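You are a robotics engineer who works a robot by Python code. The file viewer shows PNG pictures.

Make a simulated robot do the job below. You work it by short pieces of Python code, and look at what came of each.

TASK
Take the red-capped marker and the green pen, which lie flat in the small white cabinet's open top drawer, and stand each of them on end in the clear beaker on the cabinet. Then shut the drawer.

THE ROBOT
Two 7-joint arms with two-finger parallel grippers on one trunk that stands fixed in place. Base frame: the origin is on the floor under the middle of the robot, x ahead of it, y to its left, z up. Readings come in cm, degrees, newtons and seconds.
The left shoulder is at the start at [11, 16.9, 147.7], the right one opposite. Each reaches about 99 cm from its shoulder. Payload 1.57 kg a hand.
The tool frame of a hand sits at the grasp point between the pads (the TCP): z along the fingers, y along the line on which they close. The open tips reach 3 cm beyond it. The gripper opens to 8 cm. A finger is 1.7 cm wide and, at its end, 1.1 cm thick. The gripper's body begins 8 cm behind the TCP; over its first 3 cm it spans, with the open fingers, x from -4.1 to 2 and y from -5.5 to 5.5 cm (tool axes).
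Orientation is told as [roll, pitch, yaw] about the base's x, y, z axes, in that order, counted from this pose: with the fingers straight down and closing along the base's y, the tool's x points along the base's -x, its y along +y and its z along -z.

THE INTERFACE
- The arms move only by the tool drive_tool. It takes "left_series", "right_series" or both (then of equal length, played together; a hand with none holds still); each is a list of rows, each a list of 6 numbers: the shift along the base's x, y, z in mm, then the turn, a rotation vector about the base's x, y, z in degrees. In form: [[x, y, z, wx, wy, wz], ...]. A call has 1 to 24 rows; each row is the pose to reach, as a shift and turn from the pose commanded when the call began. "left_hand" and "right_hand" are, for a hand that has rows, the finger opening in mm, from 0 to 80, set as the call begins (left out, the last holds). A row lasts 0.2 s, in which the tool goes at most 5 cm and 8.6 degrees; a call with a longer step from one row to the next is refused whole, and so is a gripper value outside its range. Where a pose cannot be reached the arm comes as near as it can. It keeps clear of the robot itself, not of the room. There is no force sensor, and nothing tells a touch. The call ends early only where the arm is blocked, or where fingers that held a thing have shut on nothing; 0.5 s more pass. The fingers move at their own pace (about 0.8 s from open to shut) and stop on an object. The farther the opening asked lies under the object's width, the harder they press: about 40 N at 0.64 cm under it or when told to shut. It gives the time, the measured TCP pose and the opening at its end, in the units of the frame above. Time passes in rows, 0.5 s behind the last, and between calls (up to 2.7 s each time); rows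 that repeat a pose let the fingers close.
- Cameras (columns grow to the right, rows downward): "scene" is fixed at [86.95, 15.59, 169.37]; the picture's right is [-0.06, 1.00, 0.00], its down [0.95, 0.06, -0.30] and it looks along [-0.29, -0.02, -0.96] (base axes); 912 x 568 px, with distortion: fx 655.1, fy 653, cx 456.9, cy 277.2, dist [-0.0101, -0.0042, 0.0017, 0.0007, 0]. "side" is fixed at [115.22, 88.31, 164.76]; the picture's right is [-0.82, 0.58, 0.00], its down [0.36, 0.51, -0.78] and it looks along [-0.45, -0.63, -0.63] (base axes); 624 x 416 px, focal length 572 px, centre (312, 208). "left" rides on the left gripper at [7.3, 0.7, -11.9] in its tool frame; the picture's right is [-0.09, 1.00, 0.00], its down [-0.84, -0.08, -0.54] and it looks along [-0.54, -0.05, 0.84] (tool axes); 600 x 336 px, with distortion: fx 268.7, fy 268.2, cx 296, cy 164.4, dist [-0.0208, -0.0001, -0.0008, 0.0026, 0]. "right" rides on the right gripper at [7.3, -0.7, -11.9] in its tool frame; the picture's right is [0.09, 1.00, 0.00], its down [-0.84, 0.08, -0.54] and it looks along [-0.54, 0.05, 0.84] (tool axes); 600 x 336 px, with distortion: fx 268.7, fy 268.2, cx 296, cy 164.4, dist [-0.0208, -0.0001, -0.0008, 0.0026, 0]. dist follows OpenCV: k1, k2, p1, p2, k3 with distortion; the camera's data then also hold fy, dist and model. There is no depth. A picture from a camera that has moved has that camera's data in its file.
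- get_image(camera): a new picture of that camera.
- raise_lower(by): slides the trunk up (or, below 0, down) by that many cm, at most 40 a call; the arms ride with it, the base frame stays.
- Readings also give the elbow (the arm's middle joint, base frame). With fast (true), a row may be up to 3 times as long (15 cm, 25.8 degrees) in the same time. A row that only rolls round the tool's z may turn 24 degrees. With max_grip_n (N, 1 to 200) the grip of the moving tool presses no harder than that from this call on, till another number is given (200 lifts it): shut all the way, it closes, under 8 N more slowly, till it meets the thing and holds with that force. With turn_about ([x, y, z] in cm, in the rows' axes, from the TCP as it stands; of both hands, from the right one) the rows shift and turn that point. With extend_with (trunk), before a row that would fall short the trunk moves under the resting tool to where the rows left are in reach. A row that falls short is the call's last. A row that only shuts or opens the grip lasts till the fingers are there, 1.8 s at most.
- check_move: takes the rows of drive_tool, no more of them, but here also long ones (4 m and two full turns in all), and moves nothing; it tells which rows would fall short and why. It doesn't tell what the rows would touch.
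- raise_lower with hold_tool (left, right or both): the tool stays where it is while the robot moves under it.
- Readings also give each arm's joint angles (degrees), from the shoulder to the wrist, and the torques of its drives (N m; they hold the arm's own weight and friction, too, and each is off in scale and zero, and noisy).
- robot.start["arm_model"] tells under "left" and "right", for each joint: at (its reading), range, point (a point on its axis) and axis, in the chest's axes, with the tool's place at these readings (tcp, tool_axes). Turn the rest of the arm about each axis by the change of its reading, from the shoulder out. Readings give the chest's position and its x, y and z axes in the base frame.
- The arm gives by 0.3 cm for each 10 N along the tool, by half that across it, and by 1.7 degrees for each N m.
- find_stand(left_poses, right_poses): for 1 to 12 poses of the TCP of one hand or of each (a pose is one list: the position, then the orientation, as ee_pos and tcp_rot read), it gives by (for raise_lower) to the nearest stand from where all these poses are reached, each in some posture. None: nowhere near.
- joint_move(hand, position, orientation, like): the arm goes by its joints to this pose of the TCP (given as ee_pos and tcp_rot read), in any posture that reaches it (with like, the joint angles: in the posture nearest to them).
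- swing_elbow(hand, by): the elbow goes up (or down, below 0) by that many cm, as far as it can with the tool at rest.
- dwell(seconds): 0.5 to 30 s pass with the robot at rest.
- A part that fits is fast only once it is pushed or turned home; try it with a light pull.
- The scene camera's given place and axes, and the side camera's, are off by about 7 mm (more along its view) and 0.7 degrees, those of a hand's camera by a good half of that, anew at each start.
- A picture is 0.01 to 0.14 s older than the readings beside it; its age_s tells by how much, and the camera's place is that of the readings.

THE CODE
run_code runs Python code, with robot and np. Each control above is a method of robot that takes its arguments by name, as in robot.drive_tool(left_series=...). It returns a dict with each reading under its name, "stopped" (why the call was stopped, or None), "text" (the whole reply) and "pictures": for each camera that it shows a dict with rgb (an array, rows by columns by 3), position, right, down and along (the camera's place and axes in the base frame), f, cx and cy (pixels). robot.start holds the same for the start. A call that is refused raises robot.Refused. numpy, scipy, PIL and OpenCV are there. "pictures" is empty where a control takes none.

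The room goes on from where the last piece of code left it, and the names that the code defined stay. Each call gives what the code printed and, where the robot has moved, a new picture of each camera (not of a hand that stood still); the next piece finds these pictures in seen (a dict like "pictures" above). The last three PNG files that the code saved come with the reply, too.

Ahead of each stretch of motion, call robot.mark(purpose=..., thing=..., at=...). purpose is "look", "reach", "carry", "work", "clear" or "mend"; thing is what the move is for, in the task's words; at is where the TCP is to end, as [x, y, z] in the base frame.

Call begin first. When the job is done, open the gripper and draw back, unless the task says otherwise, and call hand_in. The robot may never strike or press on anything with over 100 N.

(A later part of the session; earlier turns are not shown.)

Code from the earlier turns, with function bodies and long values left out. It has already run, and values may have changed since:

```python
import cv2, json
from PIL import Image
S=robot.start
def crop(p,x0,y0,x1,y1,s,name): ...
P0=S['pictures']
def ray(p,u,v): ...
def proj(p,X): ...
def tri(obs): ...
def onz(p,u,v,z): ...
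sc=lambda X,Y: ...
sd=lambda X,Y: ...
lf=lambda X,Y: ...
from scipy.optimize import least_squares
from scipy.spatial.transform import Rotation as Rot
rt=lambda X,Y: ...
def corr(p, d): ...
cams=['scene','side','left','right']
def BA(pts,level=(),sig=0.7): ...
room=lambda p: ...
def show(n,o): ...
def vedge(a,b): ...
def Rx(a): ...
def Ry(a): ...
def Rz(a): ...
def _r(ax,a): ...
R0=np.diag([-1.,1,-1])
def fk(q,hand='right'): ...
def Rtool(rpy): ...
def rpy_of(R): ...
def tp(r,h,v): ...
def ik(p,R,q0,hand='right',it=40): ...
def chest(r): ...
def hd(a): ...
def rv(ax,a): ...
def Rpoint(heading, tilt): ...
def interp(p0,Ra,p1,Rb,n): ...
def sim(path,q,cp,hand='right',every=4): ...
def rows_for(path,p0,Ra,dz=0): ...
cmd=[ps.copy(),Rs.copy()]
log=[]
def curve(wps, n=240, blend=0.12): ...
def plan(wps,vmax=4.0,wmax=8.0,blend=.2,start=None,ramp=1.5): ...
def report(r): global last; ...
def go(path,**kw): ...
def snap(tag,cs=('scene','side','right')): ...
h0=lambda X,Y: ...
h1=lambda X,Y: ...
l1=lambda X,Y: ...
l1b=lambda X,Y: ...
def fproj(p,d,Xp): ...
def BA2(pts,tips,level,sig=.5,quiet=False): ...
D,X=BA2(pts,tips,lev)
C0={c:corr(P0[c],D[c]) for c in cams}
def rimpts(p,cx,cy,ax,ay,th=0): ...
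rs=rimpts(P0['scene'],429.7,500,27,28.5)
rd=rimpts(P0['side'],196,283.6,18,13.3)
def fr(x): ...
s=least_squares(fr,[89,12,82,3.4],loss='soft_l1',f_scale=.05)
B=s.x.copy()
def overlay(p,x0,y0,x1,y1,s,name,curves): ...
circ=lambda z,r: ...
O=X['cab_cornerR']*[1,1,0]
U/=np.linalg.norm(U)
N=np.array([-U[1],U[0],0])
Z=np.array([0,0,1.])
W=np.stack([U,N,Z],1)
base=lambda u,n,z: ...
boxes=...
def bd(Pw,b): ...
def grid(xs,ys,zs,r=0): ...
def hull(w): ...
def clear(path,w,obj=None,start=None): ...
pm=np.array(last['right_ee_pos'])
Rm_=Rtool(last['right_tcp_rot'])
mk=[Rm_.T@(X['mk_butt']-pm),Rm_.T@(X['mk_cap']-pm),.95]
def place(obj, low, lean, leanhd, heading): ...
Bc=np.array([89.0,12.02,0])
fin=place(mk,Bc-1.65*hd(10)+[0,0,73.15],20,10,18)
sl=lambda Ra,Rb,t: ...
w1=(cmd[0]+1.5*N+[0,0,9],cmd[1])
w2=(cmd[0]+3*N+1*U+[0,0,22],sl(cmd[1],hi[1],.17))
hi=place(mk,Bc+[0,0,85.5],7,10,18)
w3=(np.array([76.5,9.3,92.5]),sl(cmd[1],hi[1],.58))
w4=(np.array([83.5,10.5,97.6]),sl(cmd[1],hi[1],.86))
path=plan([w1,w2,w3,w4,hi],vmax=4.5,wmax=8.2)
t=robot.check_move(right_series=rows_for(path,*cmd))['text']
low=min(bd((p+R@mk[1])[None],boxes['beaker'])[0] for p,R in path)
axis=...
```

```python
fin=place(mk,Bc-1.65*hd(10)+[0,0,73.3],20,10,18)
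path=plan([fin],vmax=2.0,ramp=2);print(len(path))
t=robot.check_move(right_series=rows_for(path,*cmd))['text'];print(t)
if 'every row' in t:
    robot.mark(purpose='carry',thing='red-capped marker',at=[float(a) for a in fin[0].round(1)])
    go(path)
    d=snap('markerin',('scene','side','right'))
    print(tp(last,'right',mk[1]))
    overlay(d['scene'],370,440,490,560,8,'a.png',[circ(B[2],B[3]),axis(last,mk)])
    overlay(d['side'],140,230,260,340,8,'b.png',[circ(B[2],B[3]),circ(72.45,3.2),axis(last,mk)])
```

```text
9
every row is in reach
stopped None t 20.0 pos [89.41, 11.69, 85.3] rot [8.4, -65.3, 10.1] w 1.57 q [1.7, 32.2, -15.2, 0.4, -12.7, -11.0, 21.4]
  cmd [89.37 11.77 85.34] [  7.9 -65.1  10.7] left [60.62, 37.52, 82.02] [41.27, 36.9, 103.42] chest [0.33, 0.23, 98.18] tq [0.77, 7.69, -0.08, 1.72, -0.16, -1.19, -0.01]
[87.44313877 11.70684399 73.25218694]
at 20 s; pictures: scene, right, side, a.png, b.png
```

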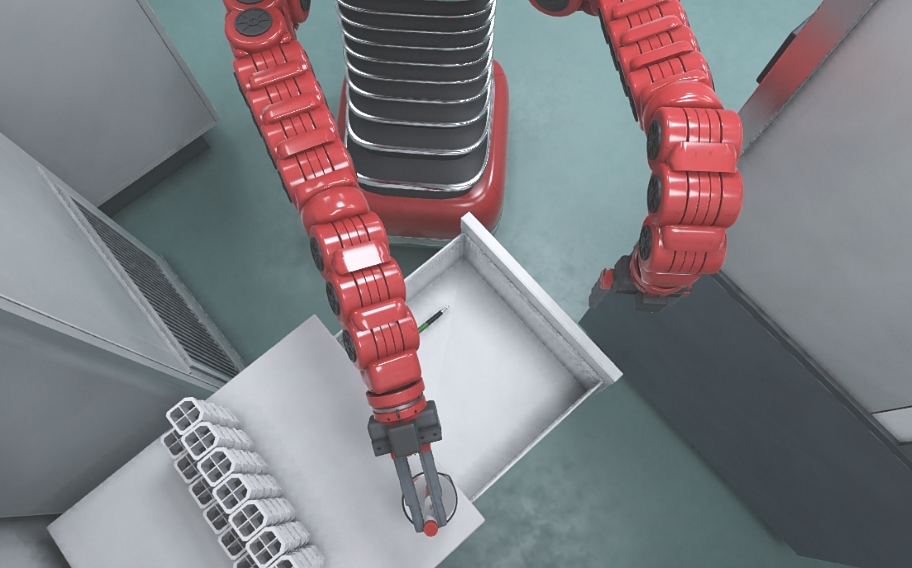

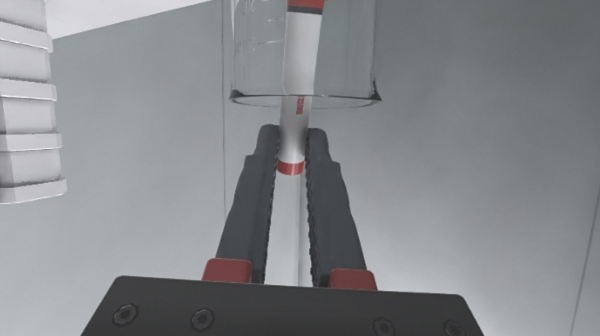

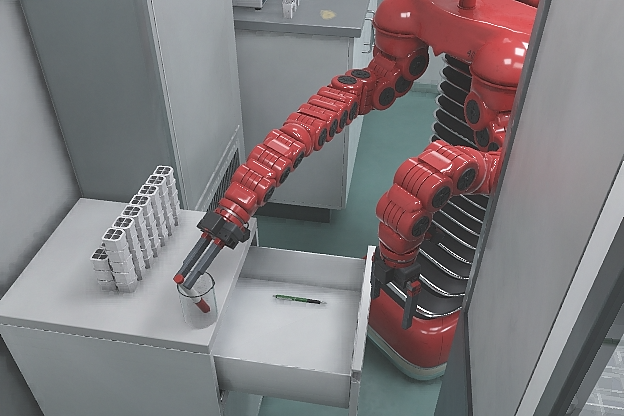

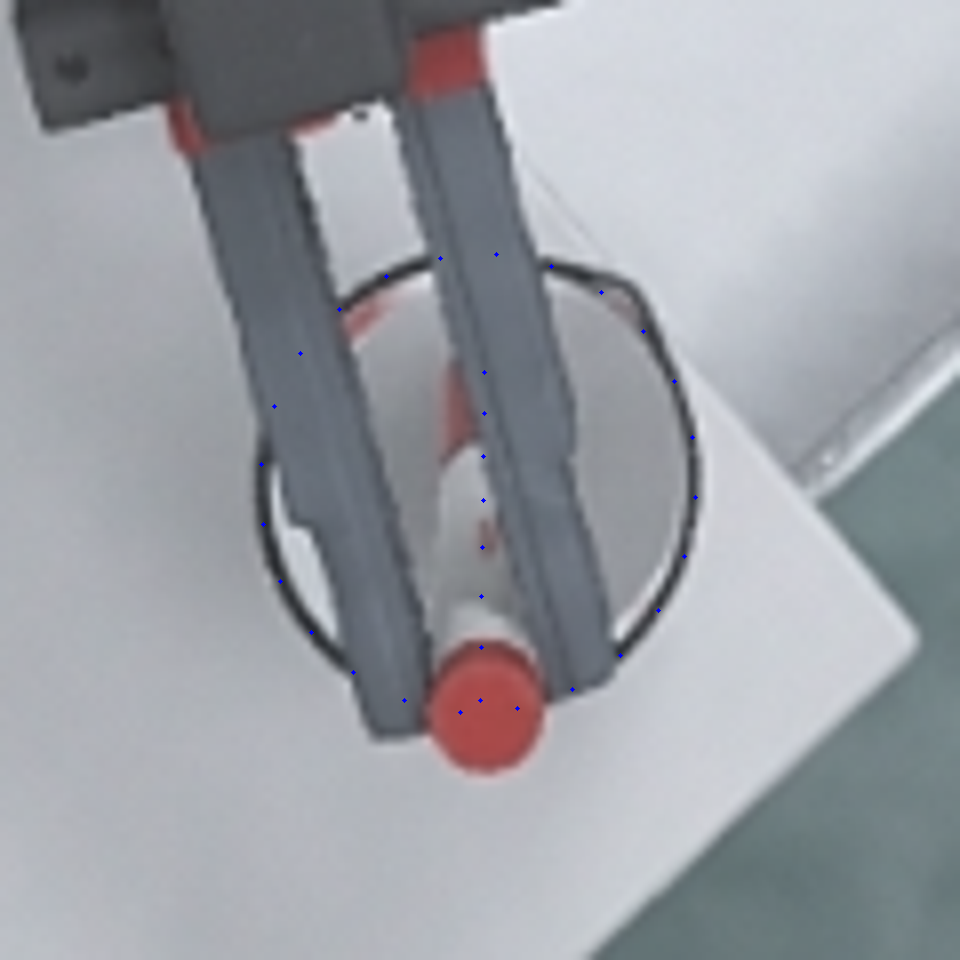

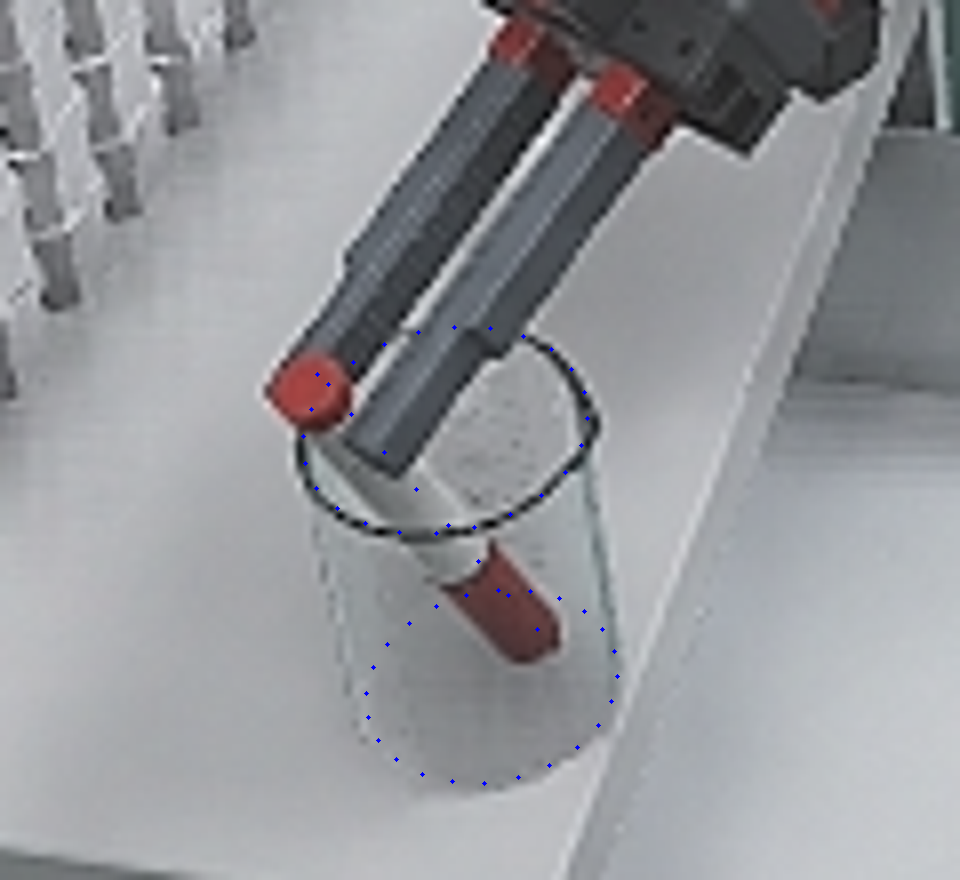

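```python
robot.mark(purpose='clear',thing='red-capped marker',at=[float(a) for a in cmd[0].round(1)])
go([(cmd[0],cmd[1])],right_hand=28)
d=snap('markerfree',('scene','side','right','left'))
overlay(d['scene'],370,440,490,560,8,'a.png',[circ(B[2],B[3])])
overlay(d['side'],140,230,260,340,8,'b.png',[circ(B[2],B[3]),circ(72.45,3.2)])
dp=X['pen_butt']-X['pen_tip'];hp_=np.degrees(np.arctan2(dp[1],dp[0]));dp=hd(hp_);print(hp_)
Rp=rv(dp,-2)@rv(hd(hp_+90),-4)@Rz(hp_-180)@R0;print((W.T@Rp).round(3))
Gp=X['pen_tip']+2.7*dp
pp=Gp-2.7*Rp[:,2]
prep=pp-4*Rp[:,2]
w1=(cmd[0]-5*cmd[1][:,2]+[0,0,.5],cmd[1])
w2=(np.array([70,10,85.]),sl(cmd[1],Rp,.45))
w3=(pp+[1.5,1,17],sl(cmd[1],Rp,.92))
path=plan([w1,w2,w3,(prep,Rp)],vmax=4.5,wmax=8.2);print(len(path))
clear(path,2.8)
q=sim(path+[(pp,Rp)],np.array(last['right_joint angles']),chest(last),every=2)
print(robot.check_move(right_series=rows_for(path+[(pp,Rp)],*cmd))['text'])
```

```text
stopped None t 20.6 pos [89.46, 11.7, 85.25] rot [8.2, -65.1, 10.1] w 2.76 q [1.9, 32.2, -15.3, 0.5, -12.8, -11.1, 21.5]
  cmd [89.37 11.77 85.34] [  7.9 -65.1  10.7] left [60.66, 37.5, 82.0] [41.27, 36.9, 103.42] chest [0.36, 0.23, 98.17] tq [1.08, 14.21, -0.13, 3.5, -0.26, 0.65, -0.11]
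-45.14583983593257
[[-0.001 -0.999 -0.035]
 [-0.998  0.003 -0.07 ]
 [ 0.07   0.035 -0.997]]
20
{('fingers', 'beaker'): (1.02, 0), ('fingers', 'wallR'): (2.52, 19), ('body', 'wallR'): (3.57, 19)}
1 [84.6 10.3 87.6] [ 17.  28. -26.   8. -18. -18.  15.] 0.0
3 [80.2 10.2 87. ] [ 29.  28. -33.   8. -10. -21.  -4.] 0.0
5 [76.  10.1 86.2] [ 35.  29. -35.   9.  -2. -24. -19.] 0.02
7 [71.9 10.  85.4] [ 36.  29. -36.  10.   5. -28. -32.] 0.0
9 [68.5 10.2 83.5] [ 35.  31. -35.   9.  10. -31. -43.] 0.0
11 [65.7 10.4 80.6] [ 32.  32. -34.   8.  14. -33. -54.] 0.0
13 [63.  10.7 77.7] [ 28.  34. -34.   5.  16. -34. -65.] 0.01
15 [60.2 11.  74.8] [ 23.  35. -33.   3.  16. -34. -76.] 0.01
17 [58.5 10.7 66.6] [ 19.  35. -34.  -2.  13. -30. -83.] 0.0
19 [57.9 10.4 61.1] [ 14.  34. -32.  -4.   8. -27. -87.] 0.01
20 [58.  10.1 57.1] [ 10.  33. -30.  -6.   5. -25. -87.] 0.0
every row is in reach
at 21 s; pictures: scene, right, side, a.png, b.png
```

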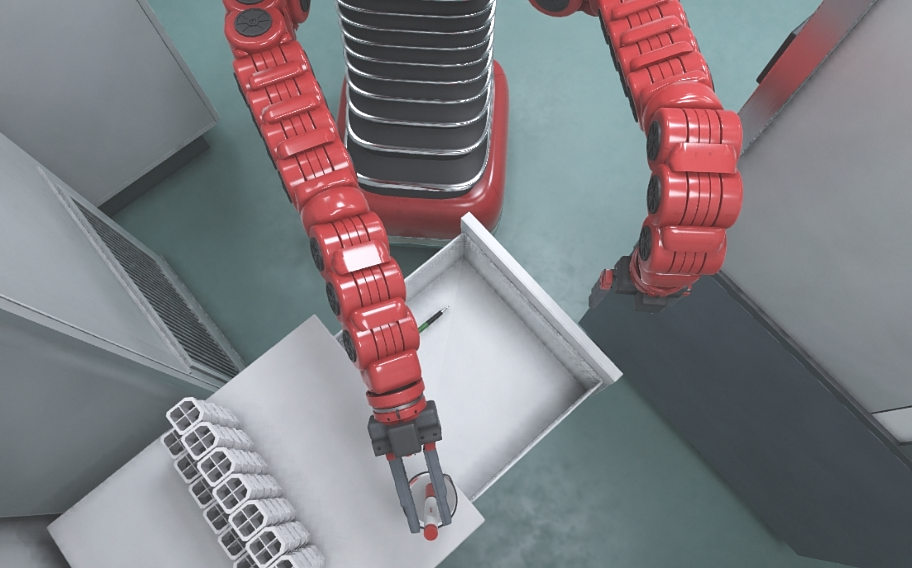

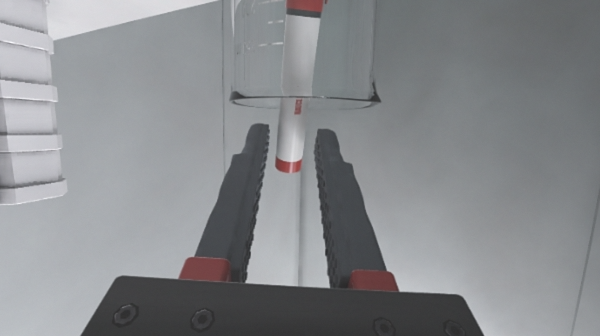

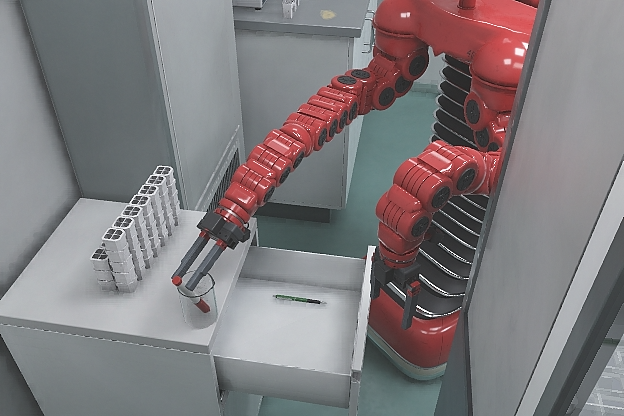

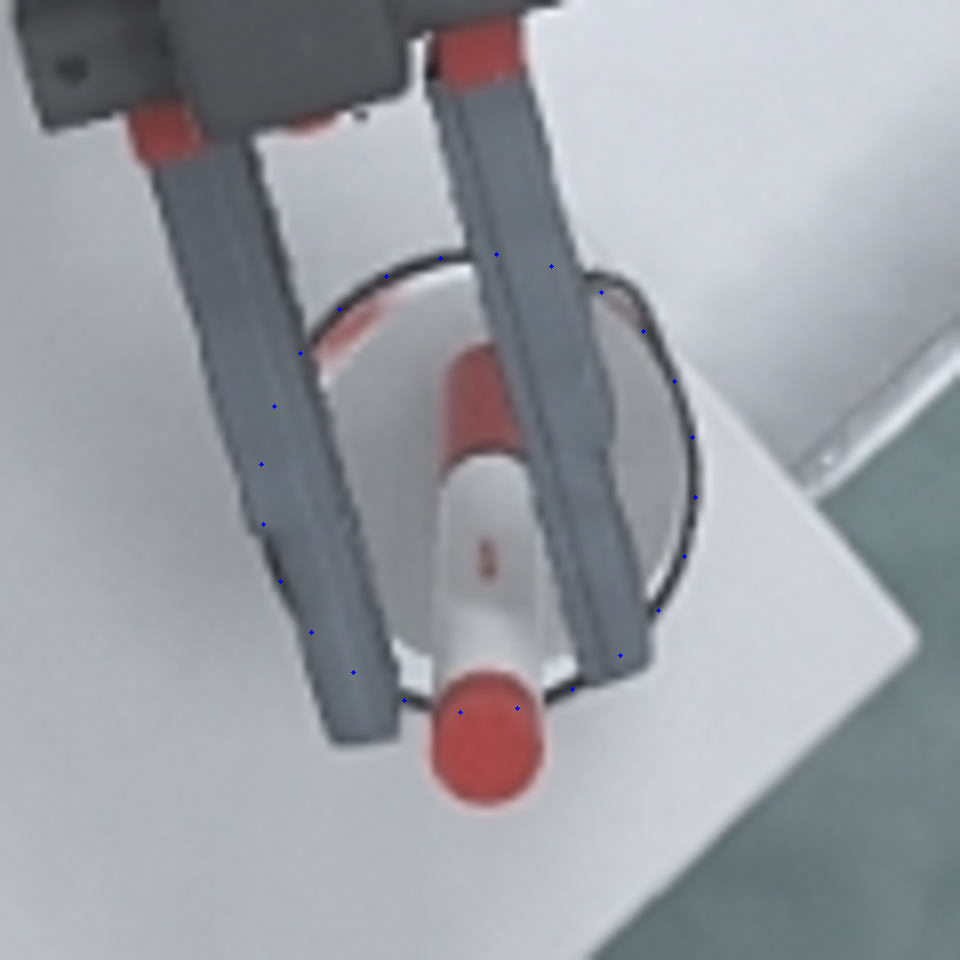

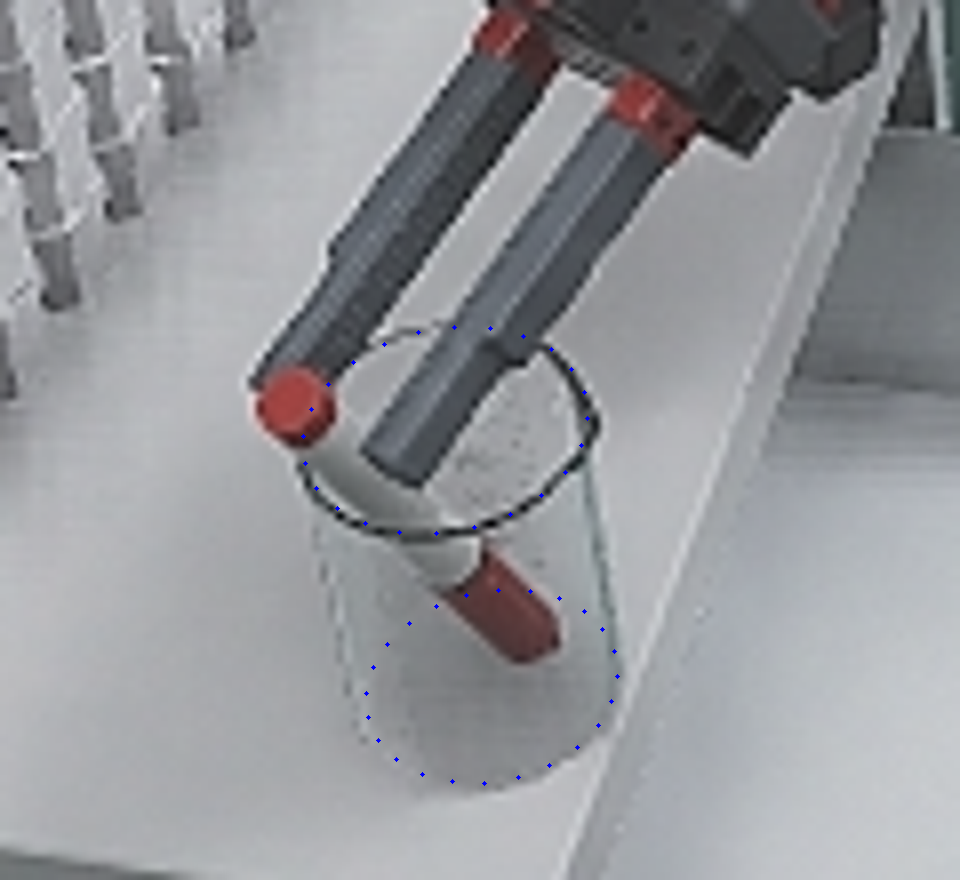

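```python
robot.mark(purpose='reach',thing='green pen',at=[float(a) for a in pp.round(1)])
go(path)
d=snap('prepen',('scene','side','right','left'))
penpts=[X[k] for k in ('pen_tip','pen_cone','pen_grip','pen_ring','pen_butt')]
tipc=lambda r:[tp(r,'right',[sx*.8,sy*(r['right_gripper_width']/2+.07),2.92]) for sx in(-1,1) for sy in (-1,1)]
overlay(d['right'],200,0,400,200,5,'a.png',[penpts,tipc(last)])
overlay(d['left'],0,0,160,130,8,'b.png',[penpts,tipc(last)])
```

```text
stopped None t 25.1 pos [58.1, 10.46, 61.1] rot [2.1, 3.8, 134.9] w 2.76 q [16.6, 31.9, -33.1, -2.1, 1.5, -28.7, -85.6]
  cmd [57.87 10.37 61.11] [  2.   4. 135.] left [60.64, 37.51, 82.0] [41.2, 36.32, 103.73] chest [0.31, 0.15, 98.97] tq [1.21, 8.87, -1.36, 1.8, -0.2, 0.46, -0.06]
at 25 s; pictures: scene, right, side, a.png, b.png
```

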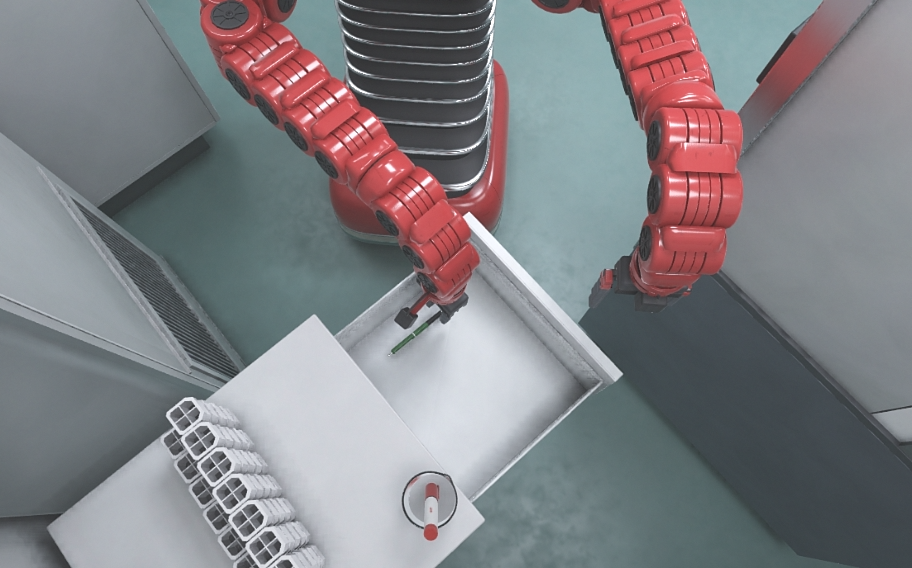

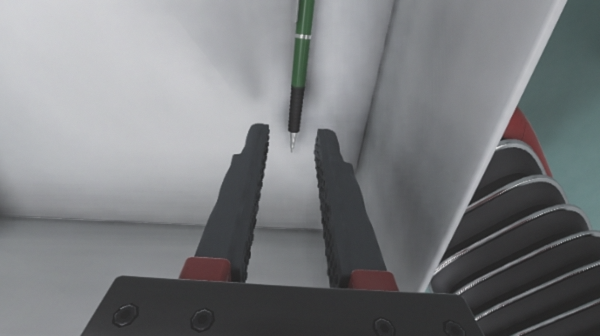

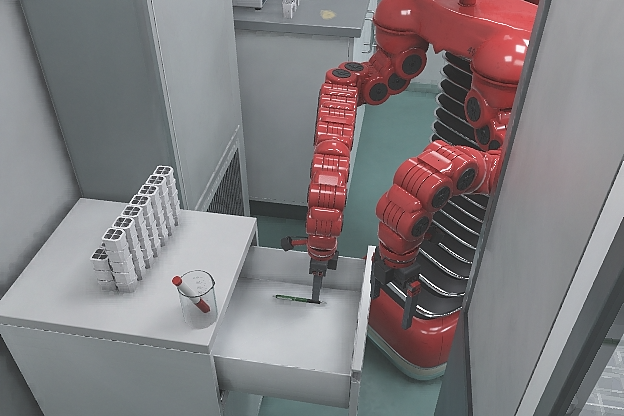

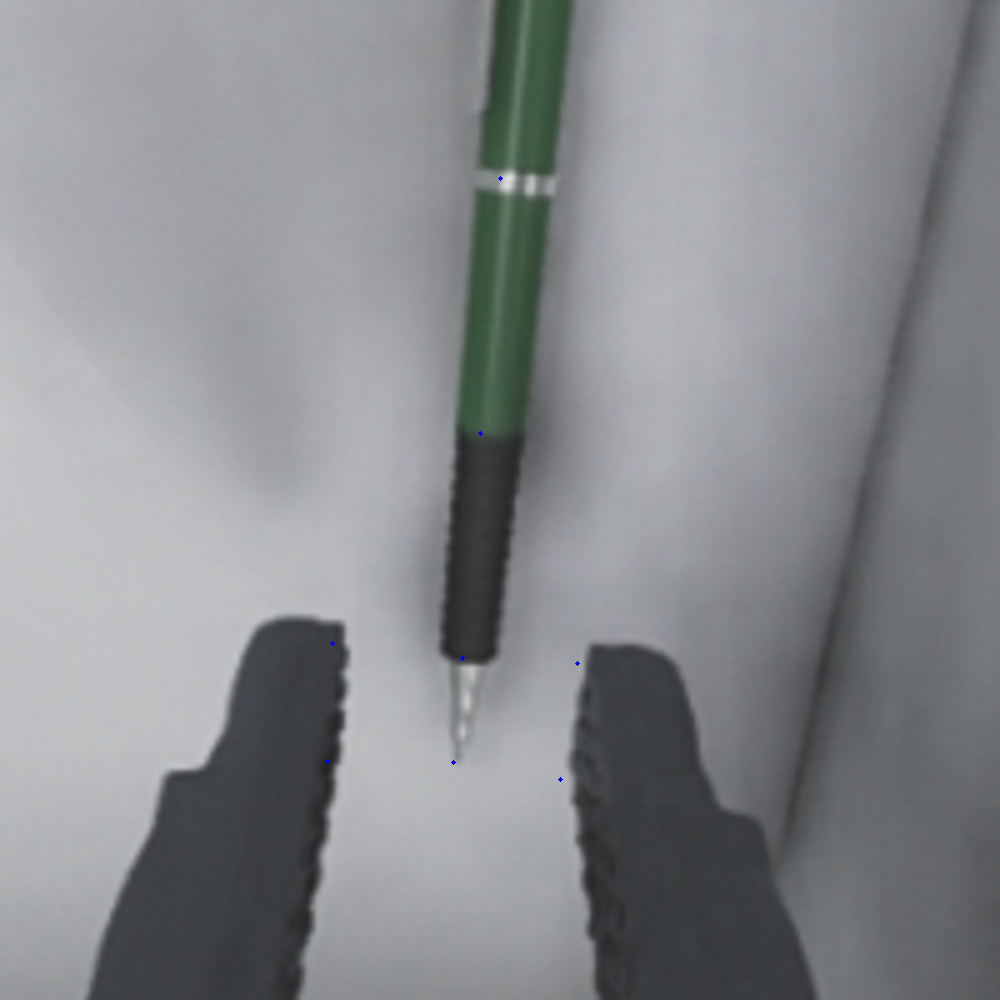

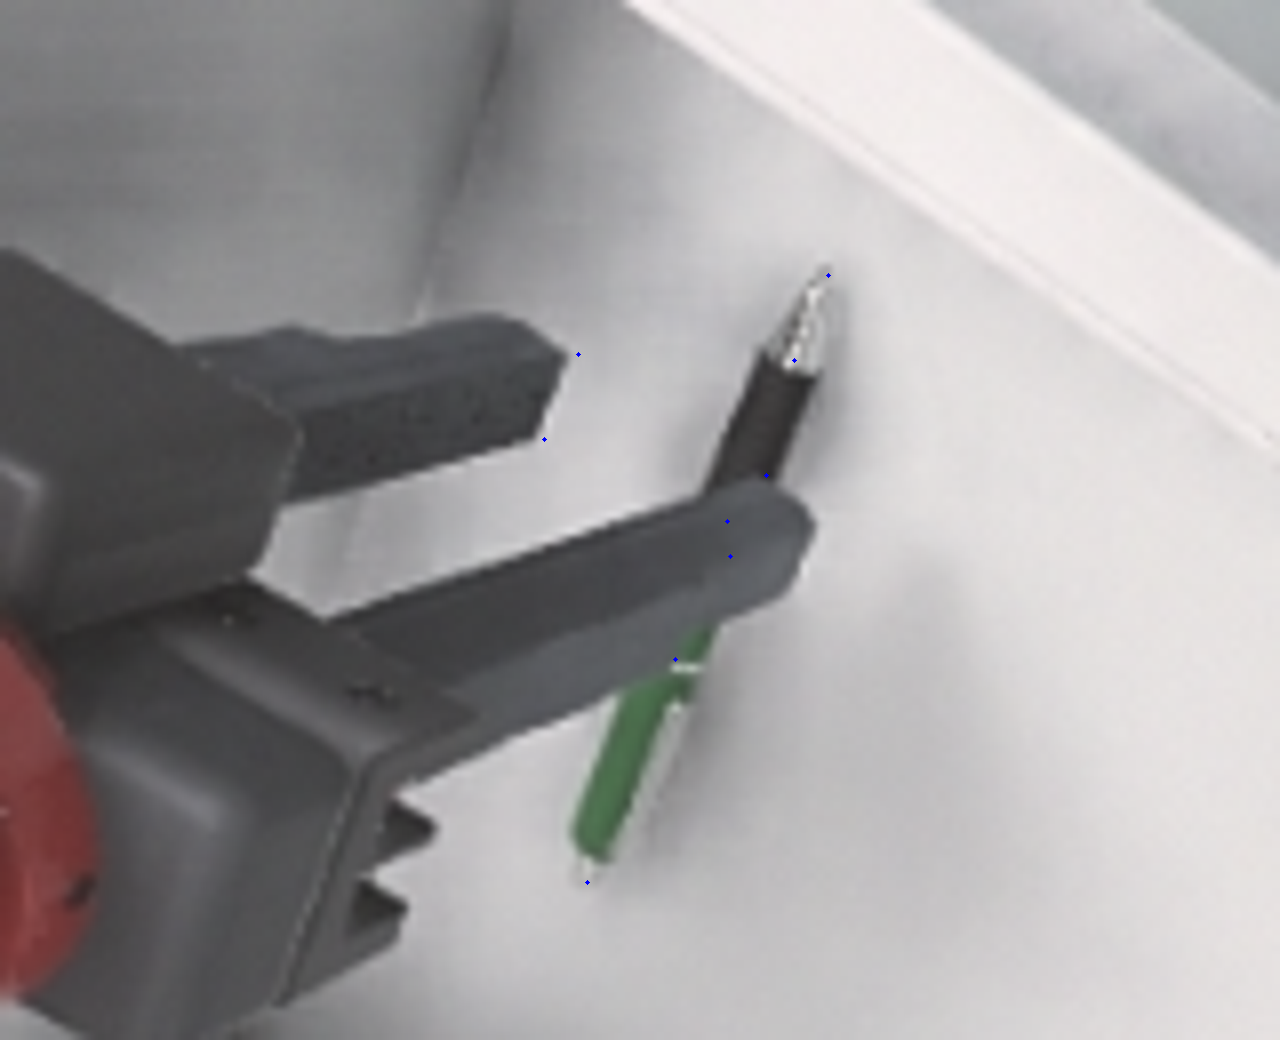

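```python
g=robot.get_image(camera='right');print(g.keys())
def tcp_from(p):
    Rt=np.stack([[0.091,0.9958,0],[-0.8375,0.0765,-0.541],[-0.5388,0.0492,0.841]],1)
    Rw=np.stack([p['right'],p['down'],p['along']],1)@Rt.T
    return p['position']-Rw@[7.3,-.7,-11.94],Rw
print(tcp_from(P0['right'])[0],S['right_ee_pos'])
pc,Rc=tcp_from(d['right']);print(pc,rpy_of(Rc))
cr=corr(d['right'],D['right'])
a=onz(cr,200+457/5,763/5,54.42);b=onz(cr,200+516/5,182/5,54.42);print(a,b,np.degrees(np.arctan2(*(b-a)[1::-1])))
Gp=a+2.65*(b-a)/np.linalg.norm(b-a)
want=Gp-2.65*Rp[:,2];delta=want-pc;print(want,delta)
if np.linalg.norm(delta-[0,-.35,-4.05])<.5:
    path=plan([(cmd[0]+delta,Rp)],vmax=1.5)
    go(path)
    d=snap('atpen',('scene','side','right','left'))
    print(tcp_from(d['right'])[0])
    overlay(d['right'],200,0,400,200,5,'a.png',[penpts])
    overlay(d['left'],0,0,160,130,8,'b.png',[penpts,tipc(last)])
```

```text
dict_keys(['stopped', 'text', 'taken', 'pictures'])
[ 70.3218365  -11.6404329  114.22008543] [70.29, -11.61, 114.2]
[58.13737446 10.23297779 60.99287262] [  2.13788425   3.74572877 134.87968967]
[56.09 11.75 54.42] [61.83  5.89 54.42] -45.59269381861673
[57.87937279 10.05299838 57.06193436] [-0.25800167 -0.17997942 -3.93093826]
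stopped None t 26.6 pos [57.52, 10.15, 57.15] rot [2.2, 3.8, 135.0] w 2.76 q [14.2, 31.1, -31.7, -3.8, -0.7, -26.2, -85.5]
  cmd [57.61 10.19 57.17] [  2.   4. 135.] left [60.58, 37.46, 82.01] [41.2, 36.32, 103.73] chest [0.32, 0.16, 98.97] tq [1.33, 8.81, -0.17, 2.78, -0.09, -0.19, 0.01]
[57.59348832 10.24345677 56.98742134]
at 27 s; pictures: scene, right, side, a.png, b.png
```

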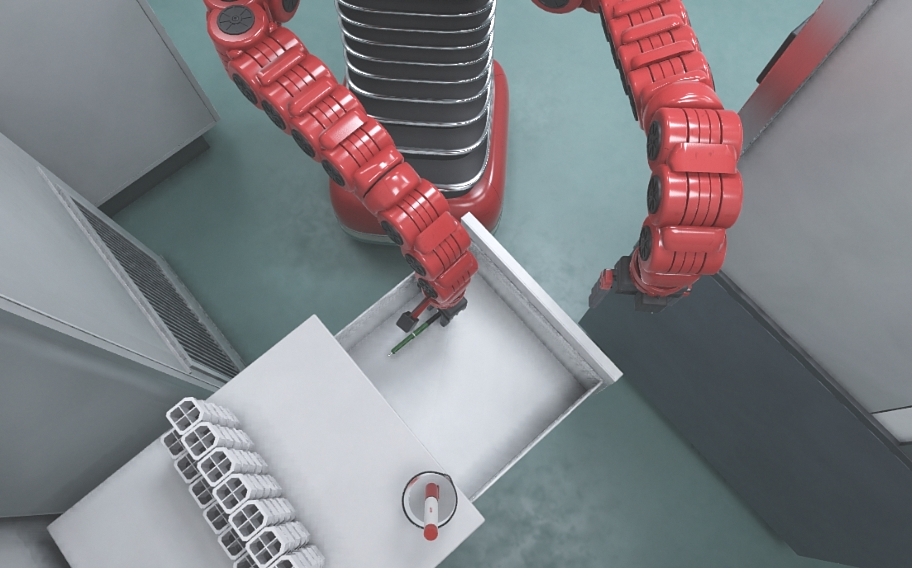

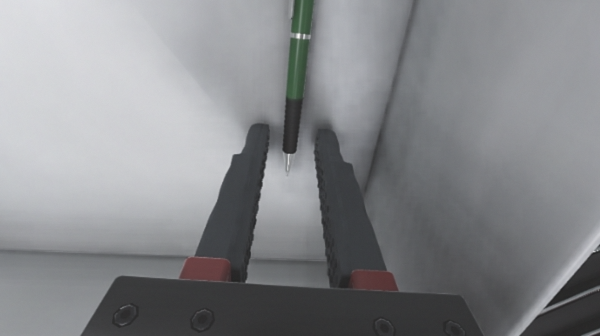

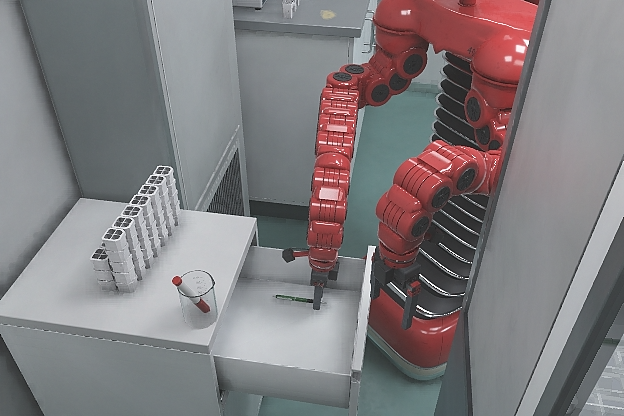

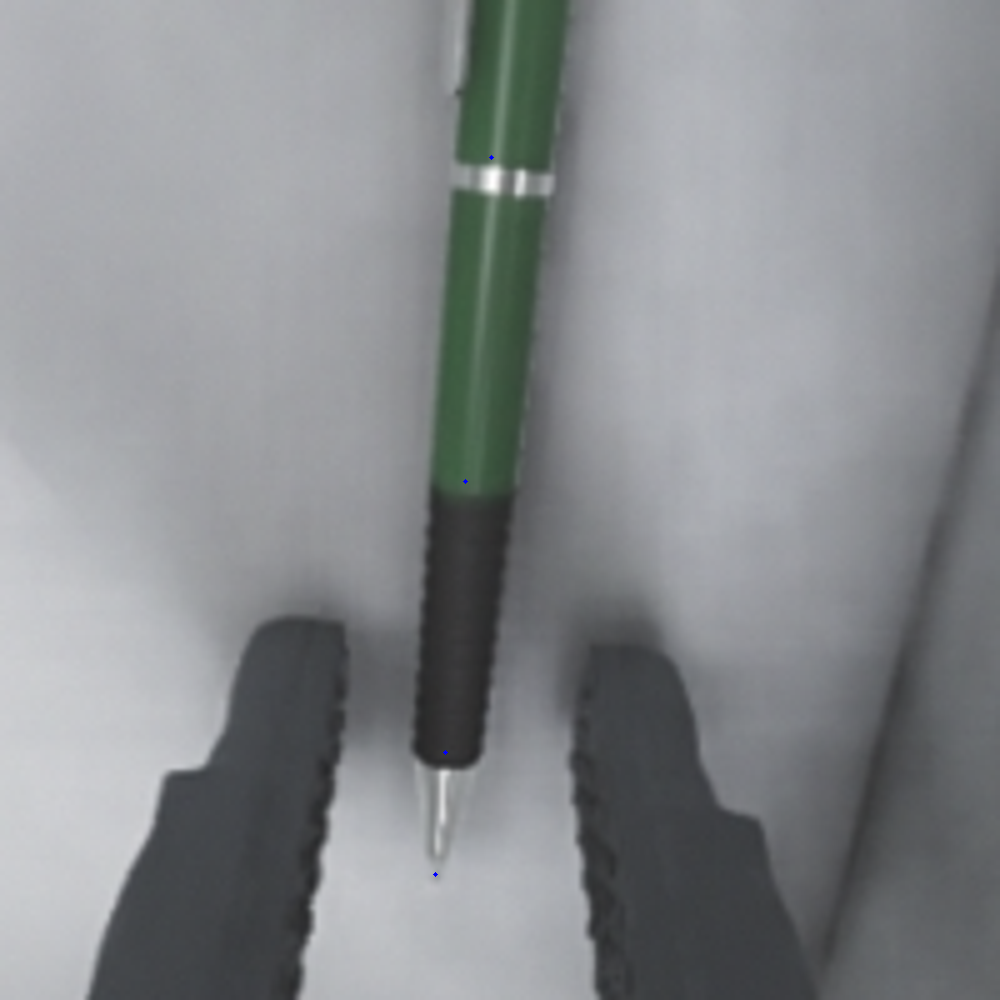

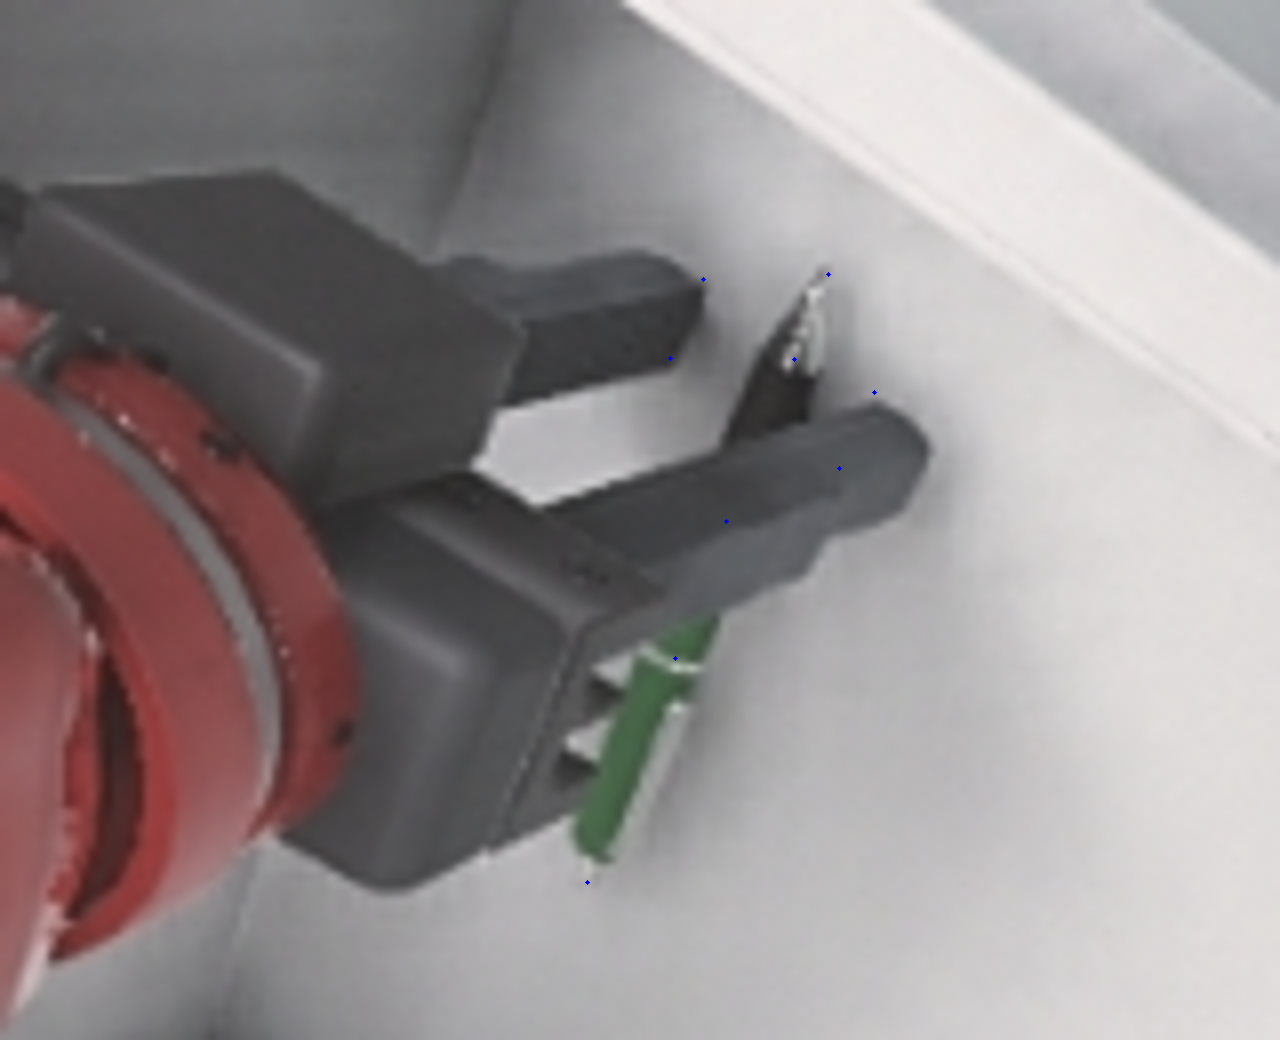

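```python
for dd_,tipuv,ringuv in ((log[-2],(457,763),(516,182)),(log[-1],(436,878),(503,180))):
    cr=corr(dd_['right'],D['right'])
    for z in (54.0,54.2,54.42,54.6):
        a=onz(cr,200+tipuv[0]/5,tipuv[1]/5,z);b=onz(cr,200+ringuv[0]/5,ringuv[1]/5,z+.46);print(z,a,b,np.linalg.norm((b-a)[:2]).round(2))
# depth of the finger tips from their spacing
for z in (53.8,54.0,54.2,54.4):
    a=onz(cr,200+343/5,624/5,z);b=onz(cr,200+590/5,645/5,z+.1);print('tips',z,a,b,np.linalg.norm(b-a).round(2))
# ring to tip length from the far views
for c,f in (('scene',[sc(447,348),sc(341,434)]),('side',[sd(835,517),sd(670,493)]),('right',[h0(436,149),h0(576,224)]),('right',[h1(241,248),h1(636,430)])):
    p=corr(f[0][0],D[c]);a=onz(p,*f[0][1:],54.42);b=onz(p,*f[1][1:],54.8);print(c,(b-a)@dp)
cl=corr(log[-1]['left'],D['left'])
print('tip corner',tri([(cr,200+590/5,645/5),(cl,668/8,366/8)]),'pen tip',tri([(cr,200+436/5,878/5),(cl,828/8,268/8)]))
```

```text
54.0 [55.92 11.88 54.  ] [61.83  5.9  54.46] 8.41
54.2 [56.   11.82 54.2 ] [61.85  5.9  54.66] 8.32
54.42 [56.09 11.75 54.42] [61.87  5.9  54.88] 8.22
54.6 [56.16 11.7  54.6 ] [61.88  5.9  55.06] 8.15
54.0 [55.88 11.98 54.  ] [61.76  6.05 54.46] 8.35
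54.2 [55.98 11.9  54.2 ] [61.78  6.05 54.66] 8.24
54.42 [56.08 11.81 54.42] [61.79  6.06 54.88] 8.1
54.6 [56.16 11.74 54.6 ] [61.81  6.06 55.06] 8.01
tips 53.8 [59.21 10.56 53.8 ] [57.1   8.47 53.9 ] 2.97
tips 54.0 [59.26 10.5  54.  ] [57.18  8.44 54.1 ] 2.93
tips 54.2 [59.31 10.45 54.2 ] [57.25  8.41 54.3 ] 2.9
tips 54.4 [59.36 10.39 54.4 ] [57.33  8.38 54.5 ] 2.86
scene 8.287336623187395
side 8.435270610441304
right 7.961888571820597
right 8.230372295345227
tip corner (array([57.26,  8.36, 54.46]), [0.06, 0.06]) pen tip (array([56.05, 11.82, 54.39]), [0.02, 0.02])
at 27 s; pictures: none, as the robot has not moved
```

```python
tgt=(cmd[0]+[0,0,-.12]+.1*dp,cmd[1])
go([tgt,tgt,tgt],right_hand=0,max_grip_n=20)
d=snap('heldpen',('scene','side','right','left'))
print(tcp_from(d['right'])[0])
overlay(d['right'],200,0,400,200,5,'a.png',[penpts])
overlay(d['scene'],390,460,470,550,10,'b.png',[circ(B[2],B[3])])
overlay(d['side'],165,260,235,340,10,'c.png',[circ(B[2],B[3]),circ(72.45,3.2)])
```

```text
stopped None t 27.7 pos [57.71, 10.1, 57.19] rot [2.2, 4.0, 134.9] w 0.85 q [13.8, 31.1, -31.5, -3.8, -1.0, -26.2, -85.5]
  cmd [57.68 10.12 57.05] [  2.   4. 135.] left [60.58, 37.46, 82.01] [41.2, 36.32, 103.73] chest [0.31, 0.16, 98.97] tq [1.2, 8.69, 0.29, 0.89, -0.35, -0.14, -0.06]
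[57.6418924  10.12503783 56.996835  ]
at 28 s; pictures: scene, right, side, a.png, b.png, c.png
```

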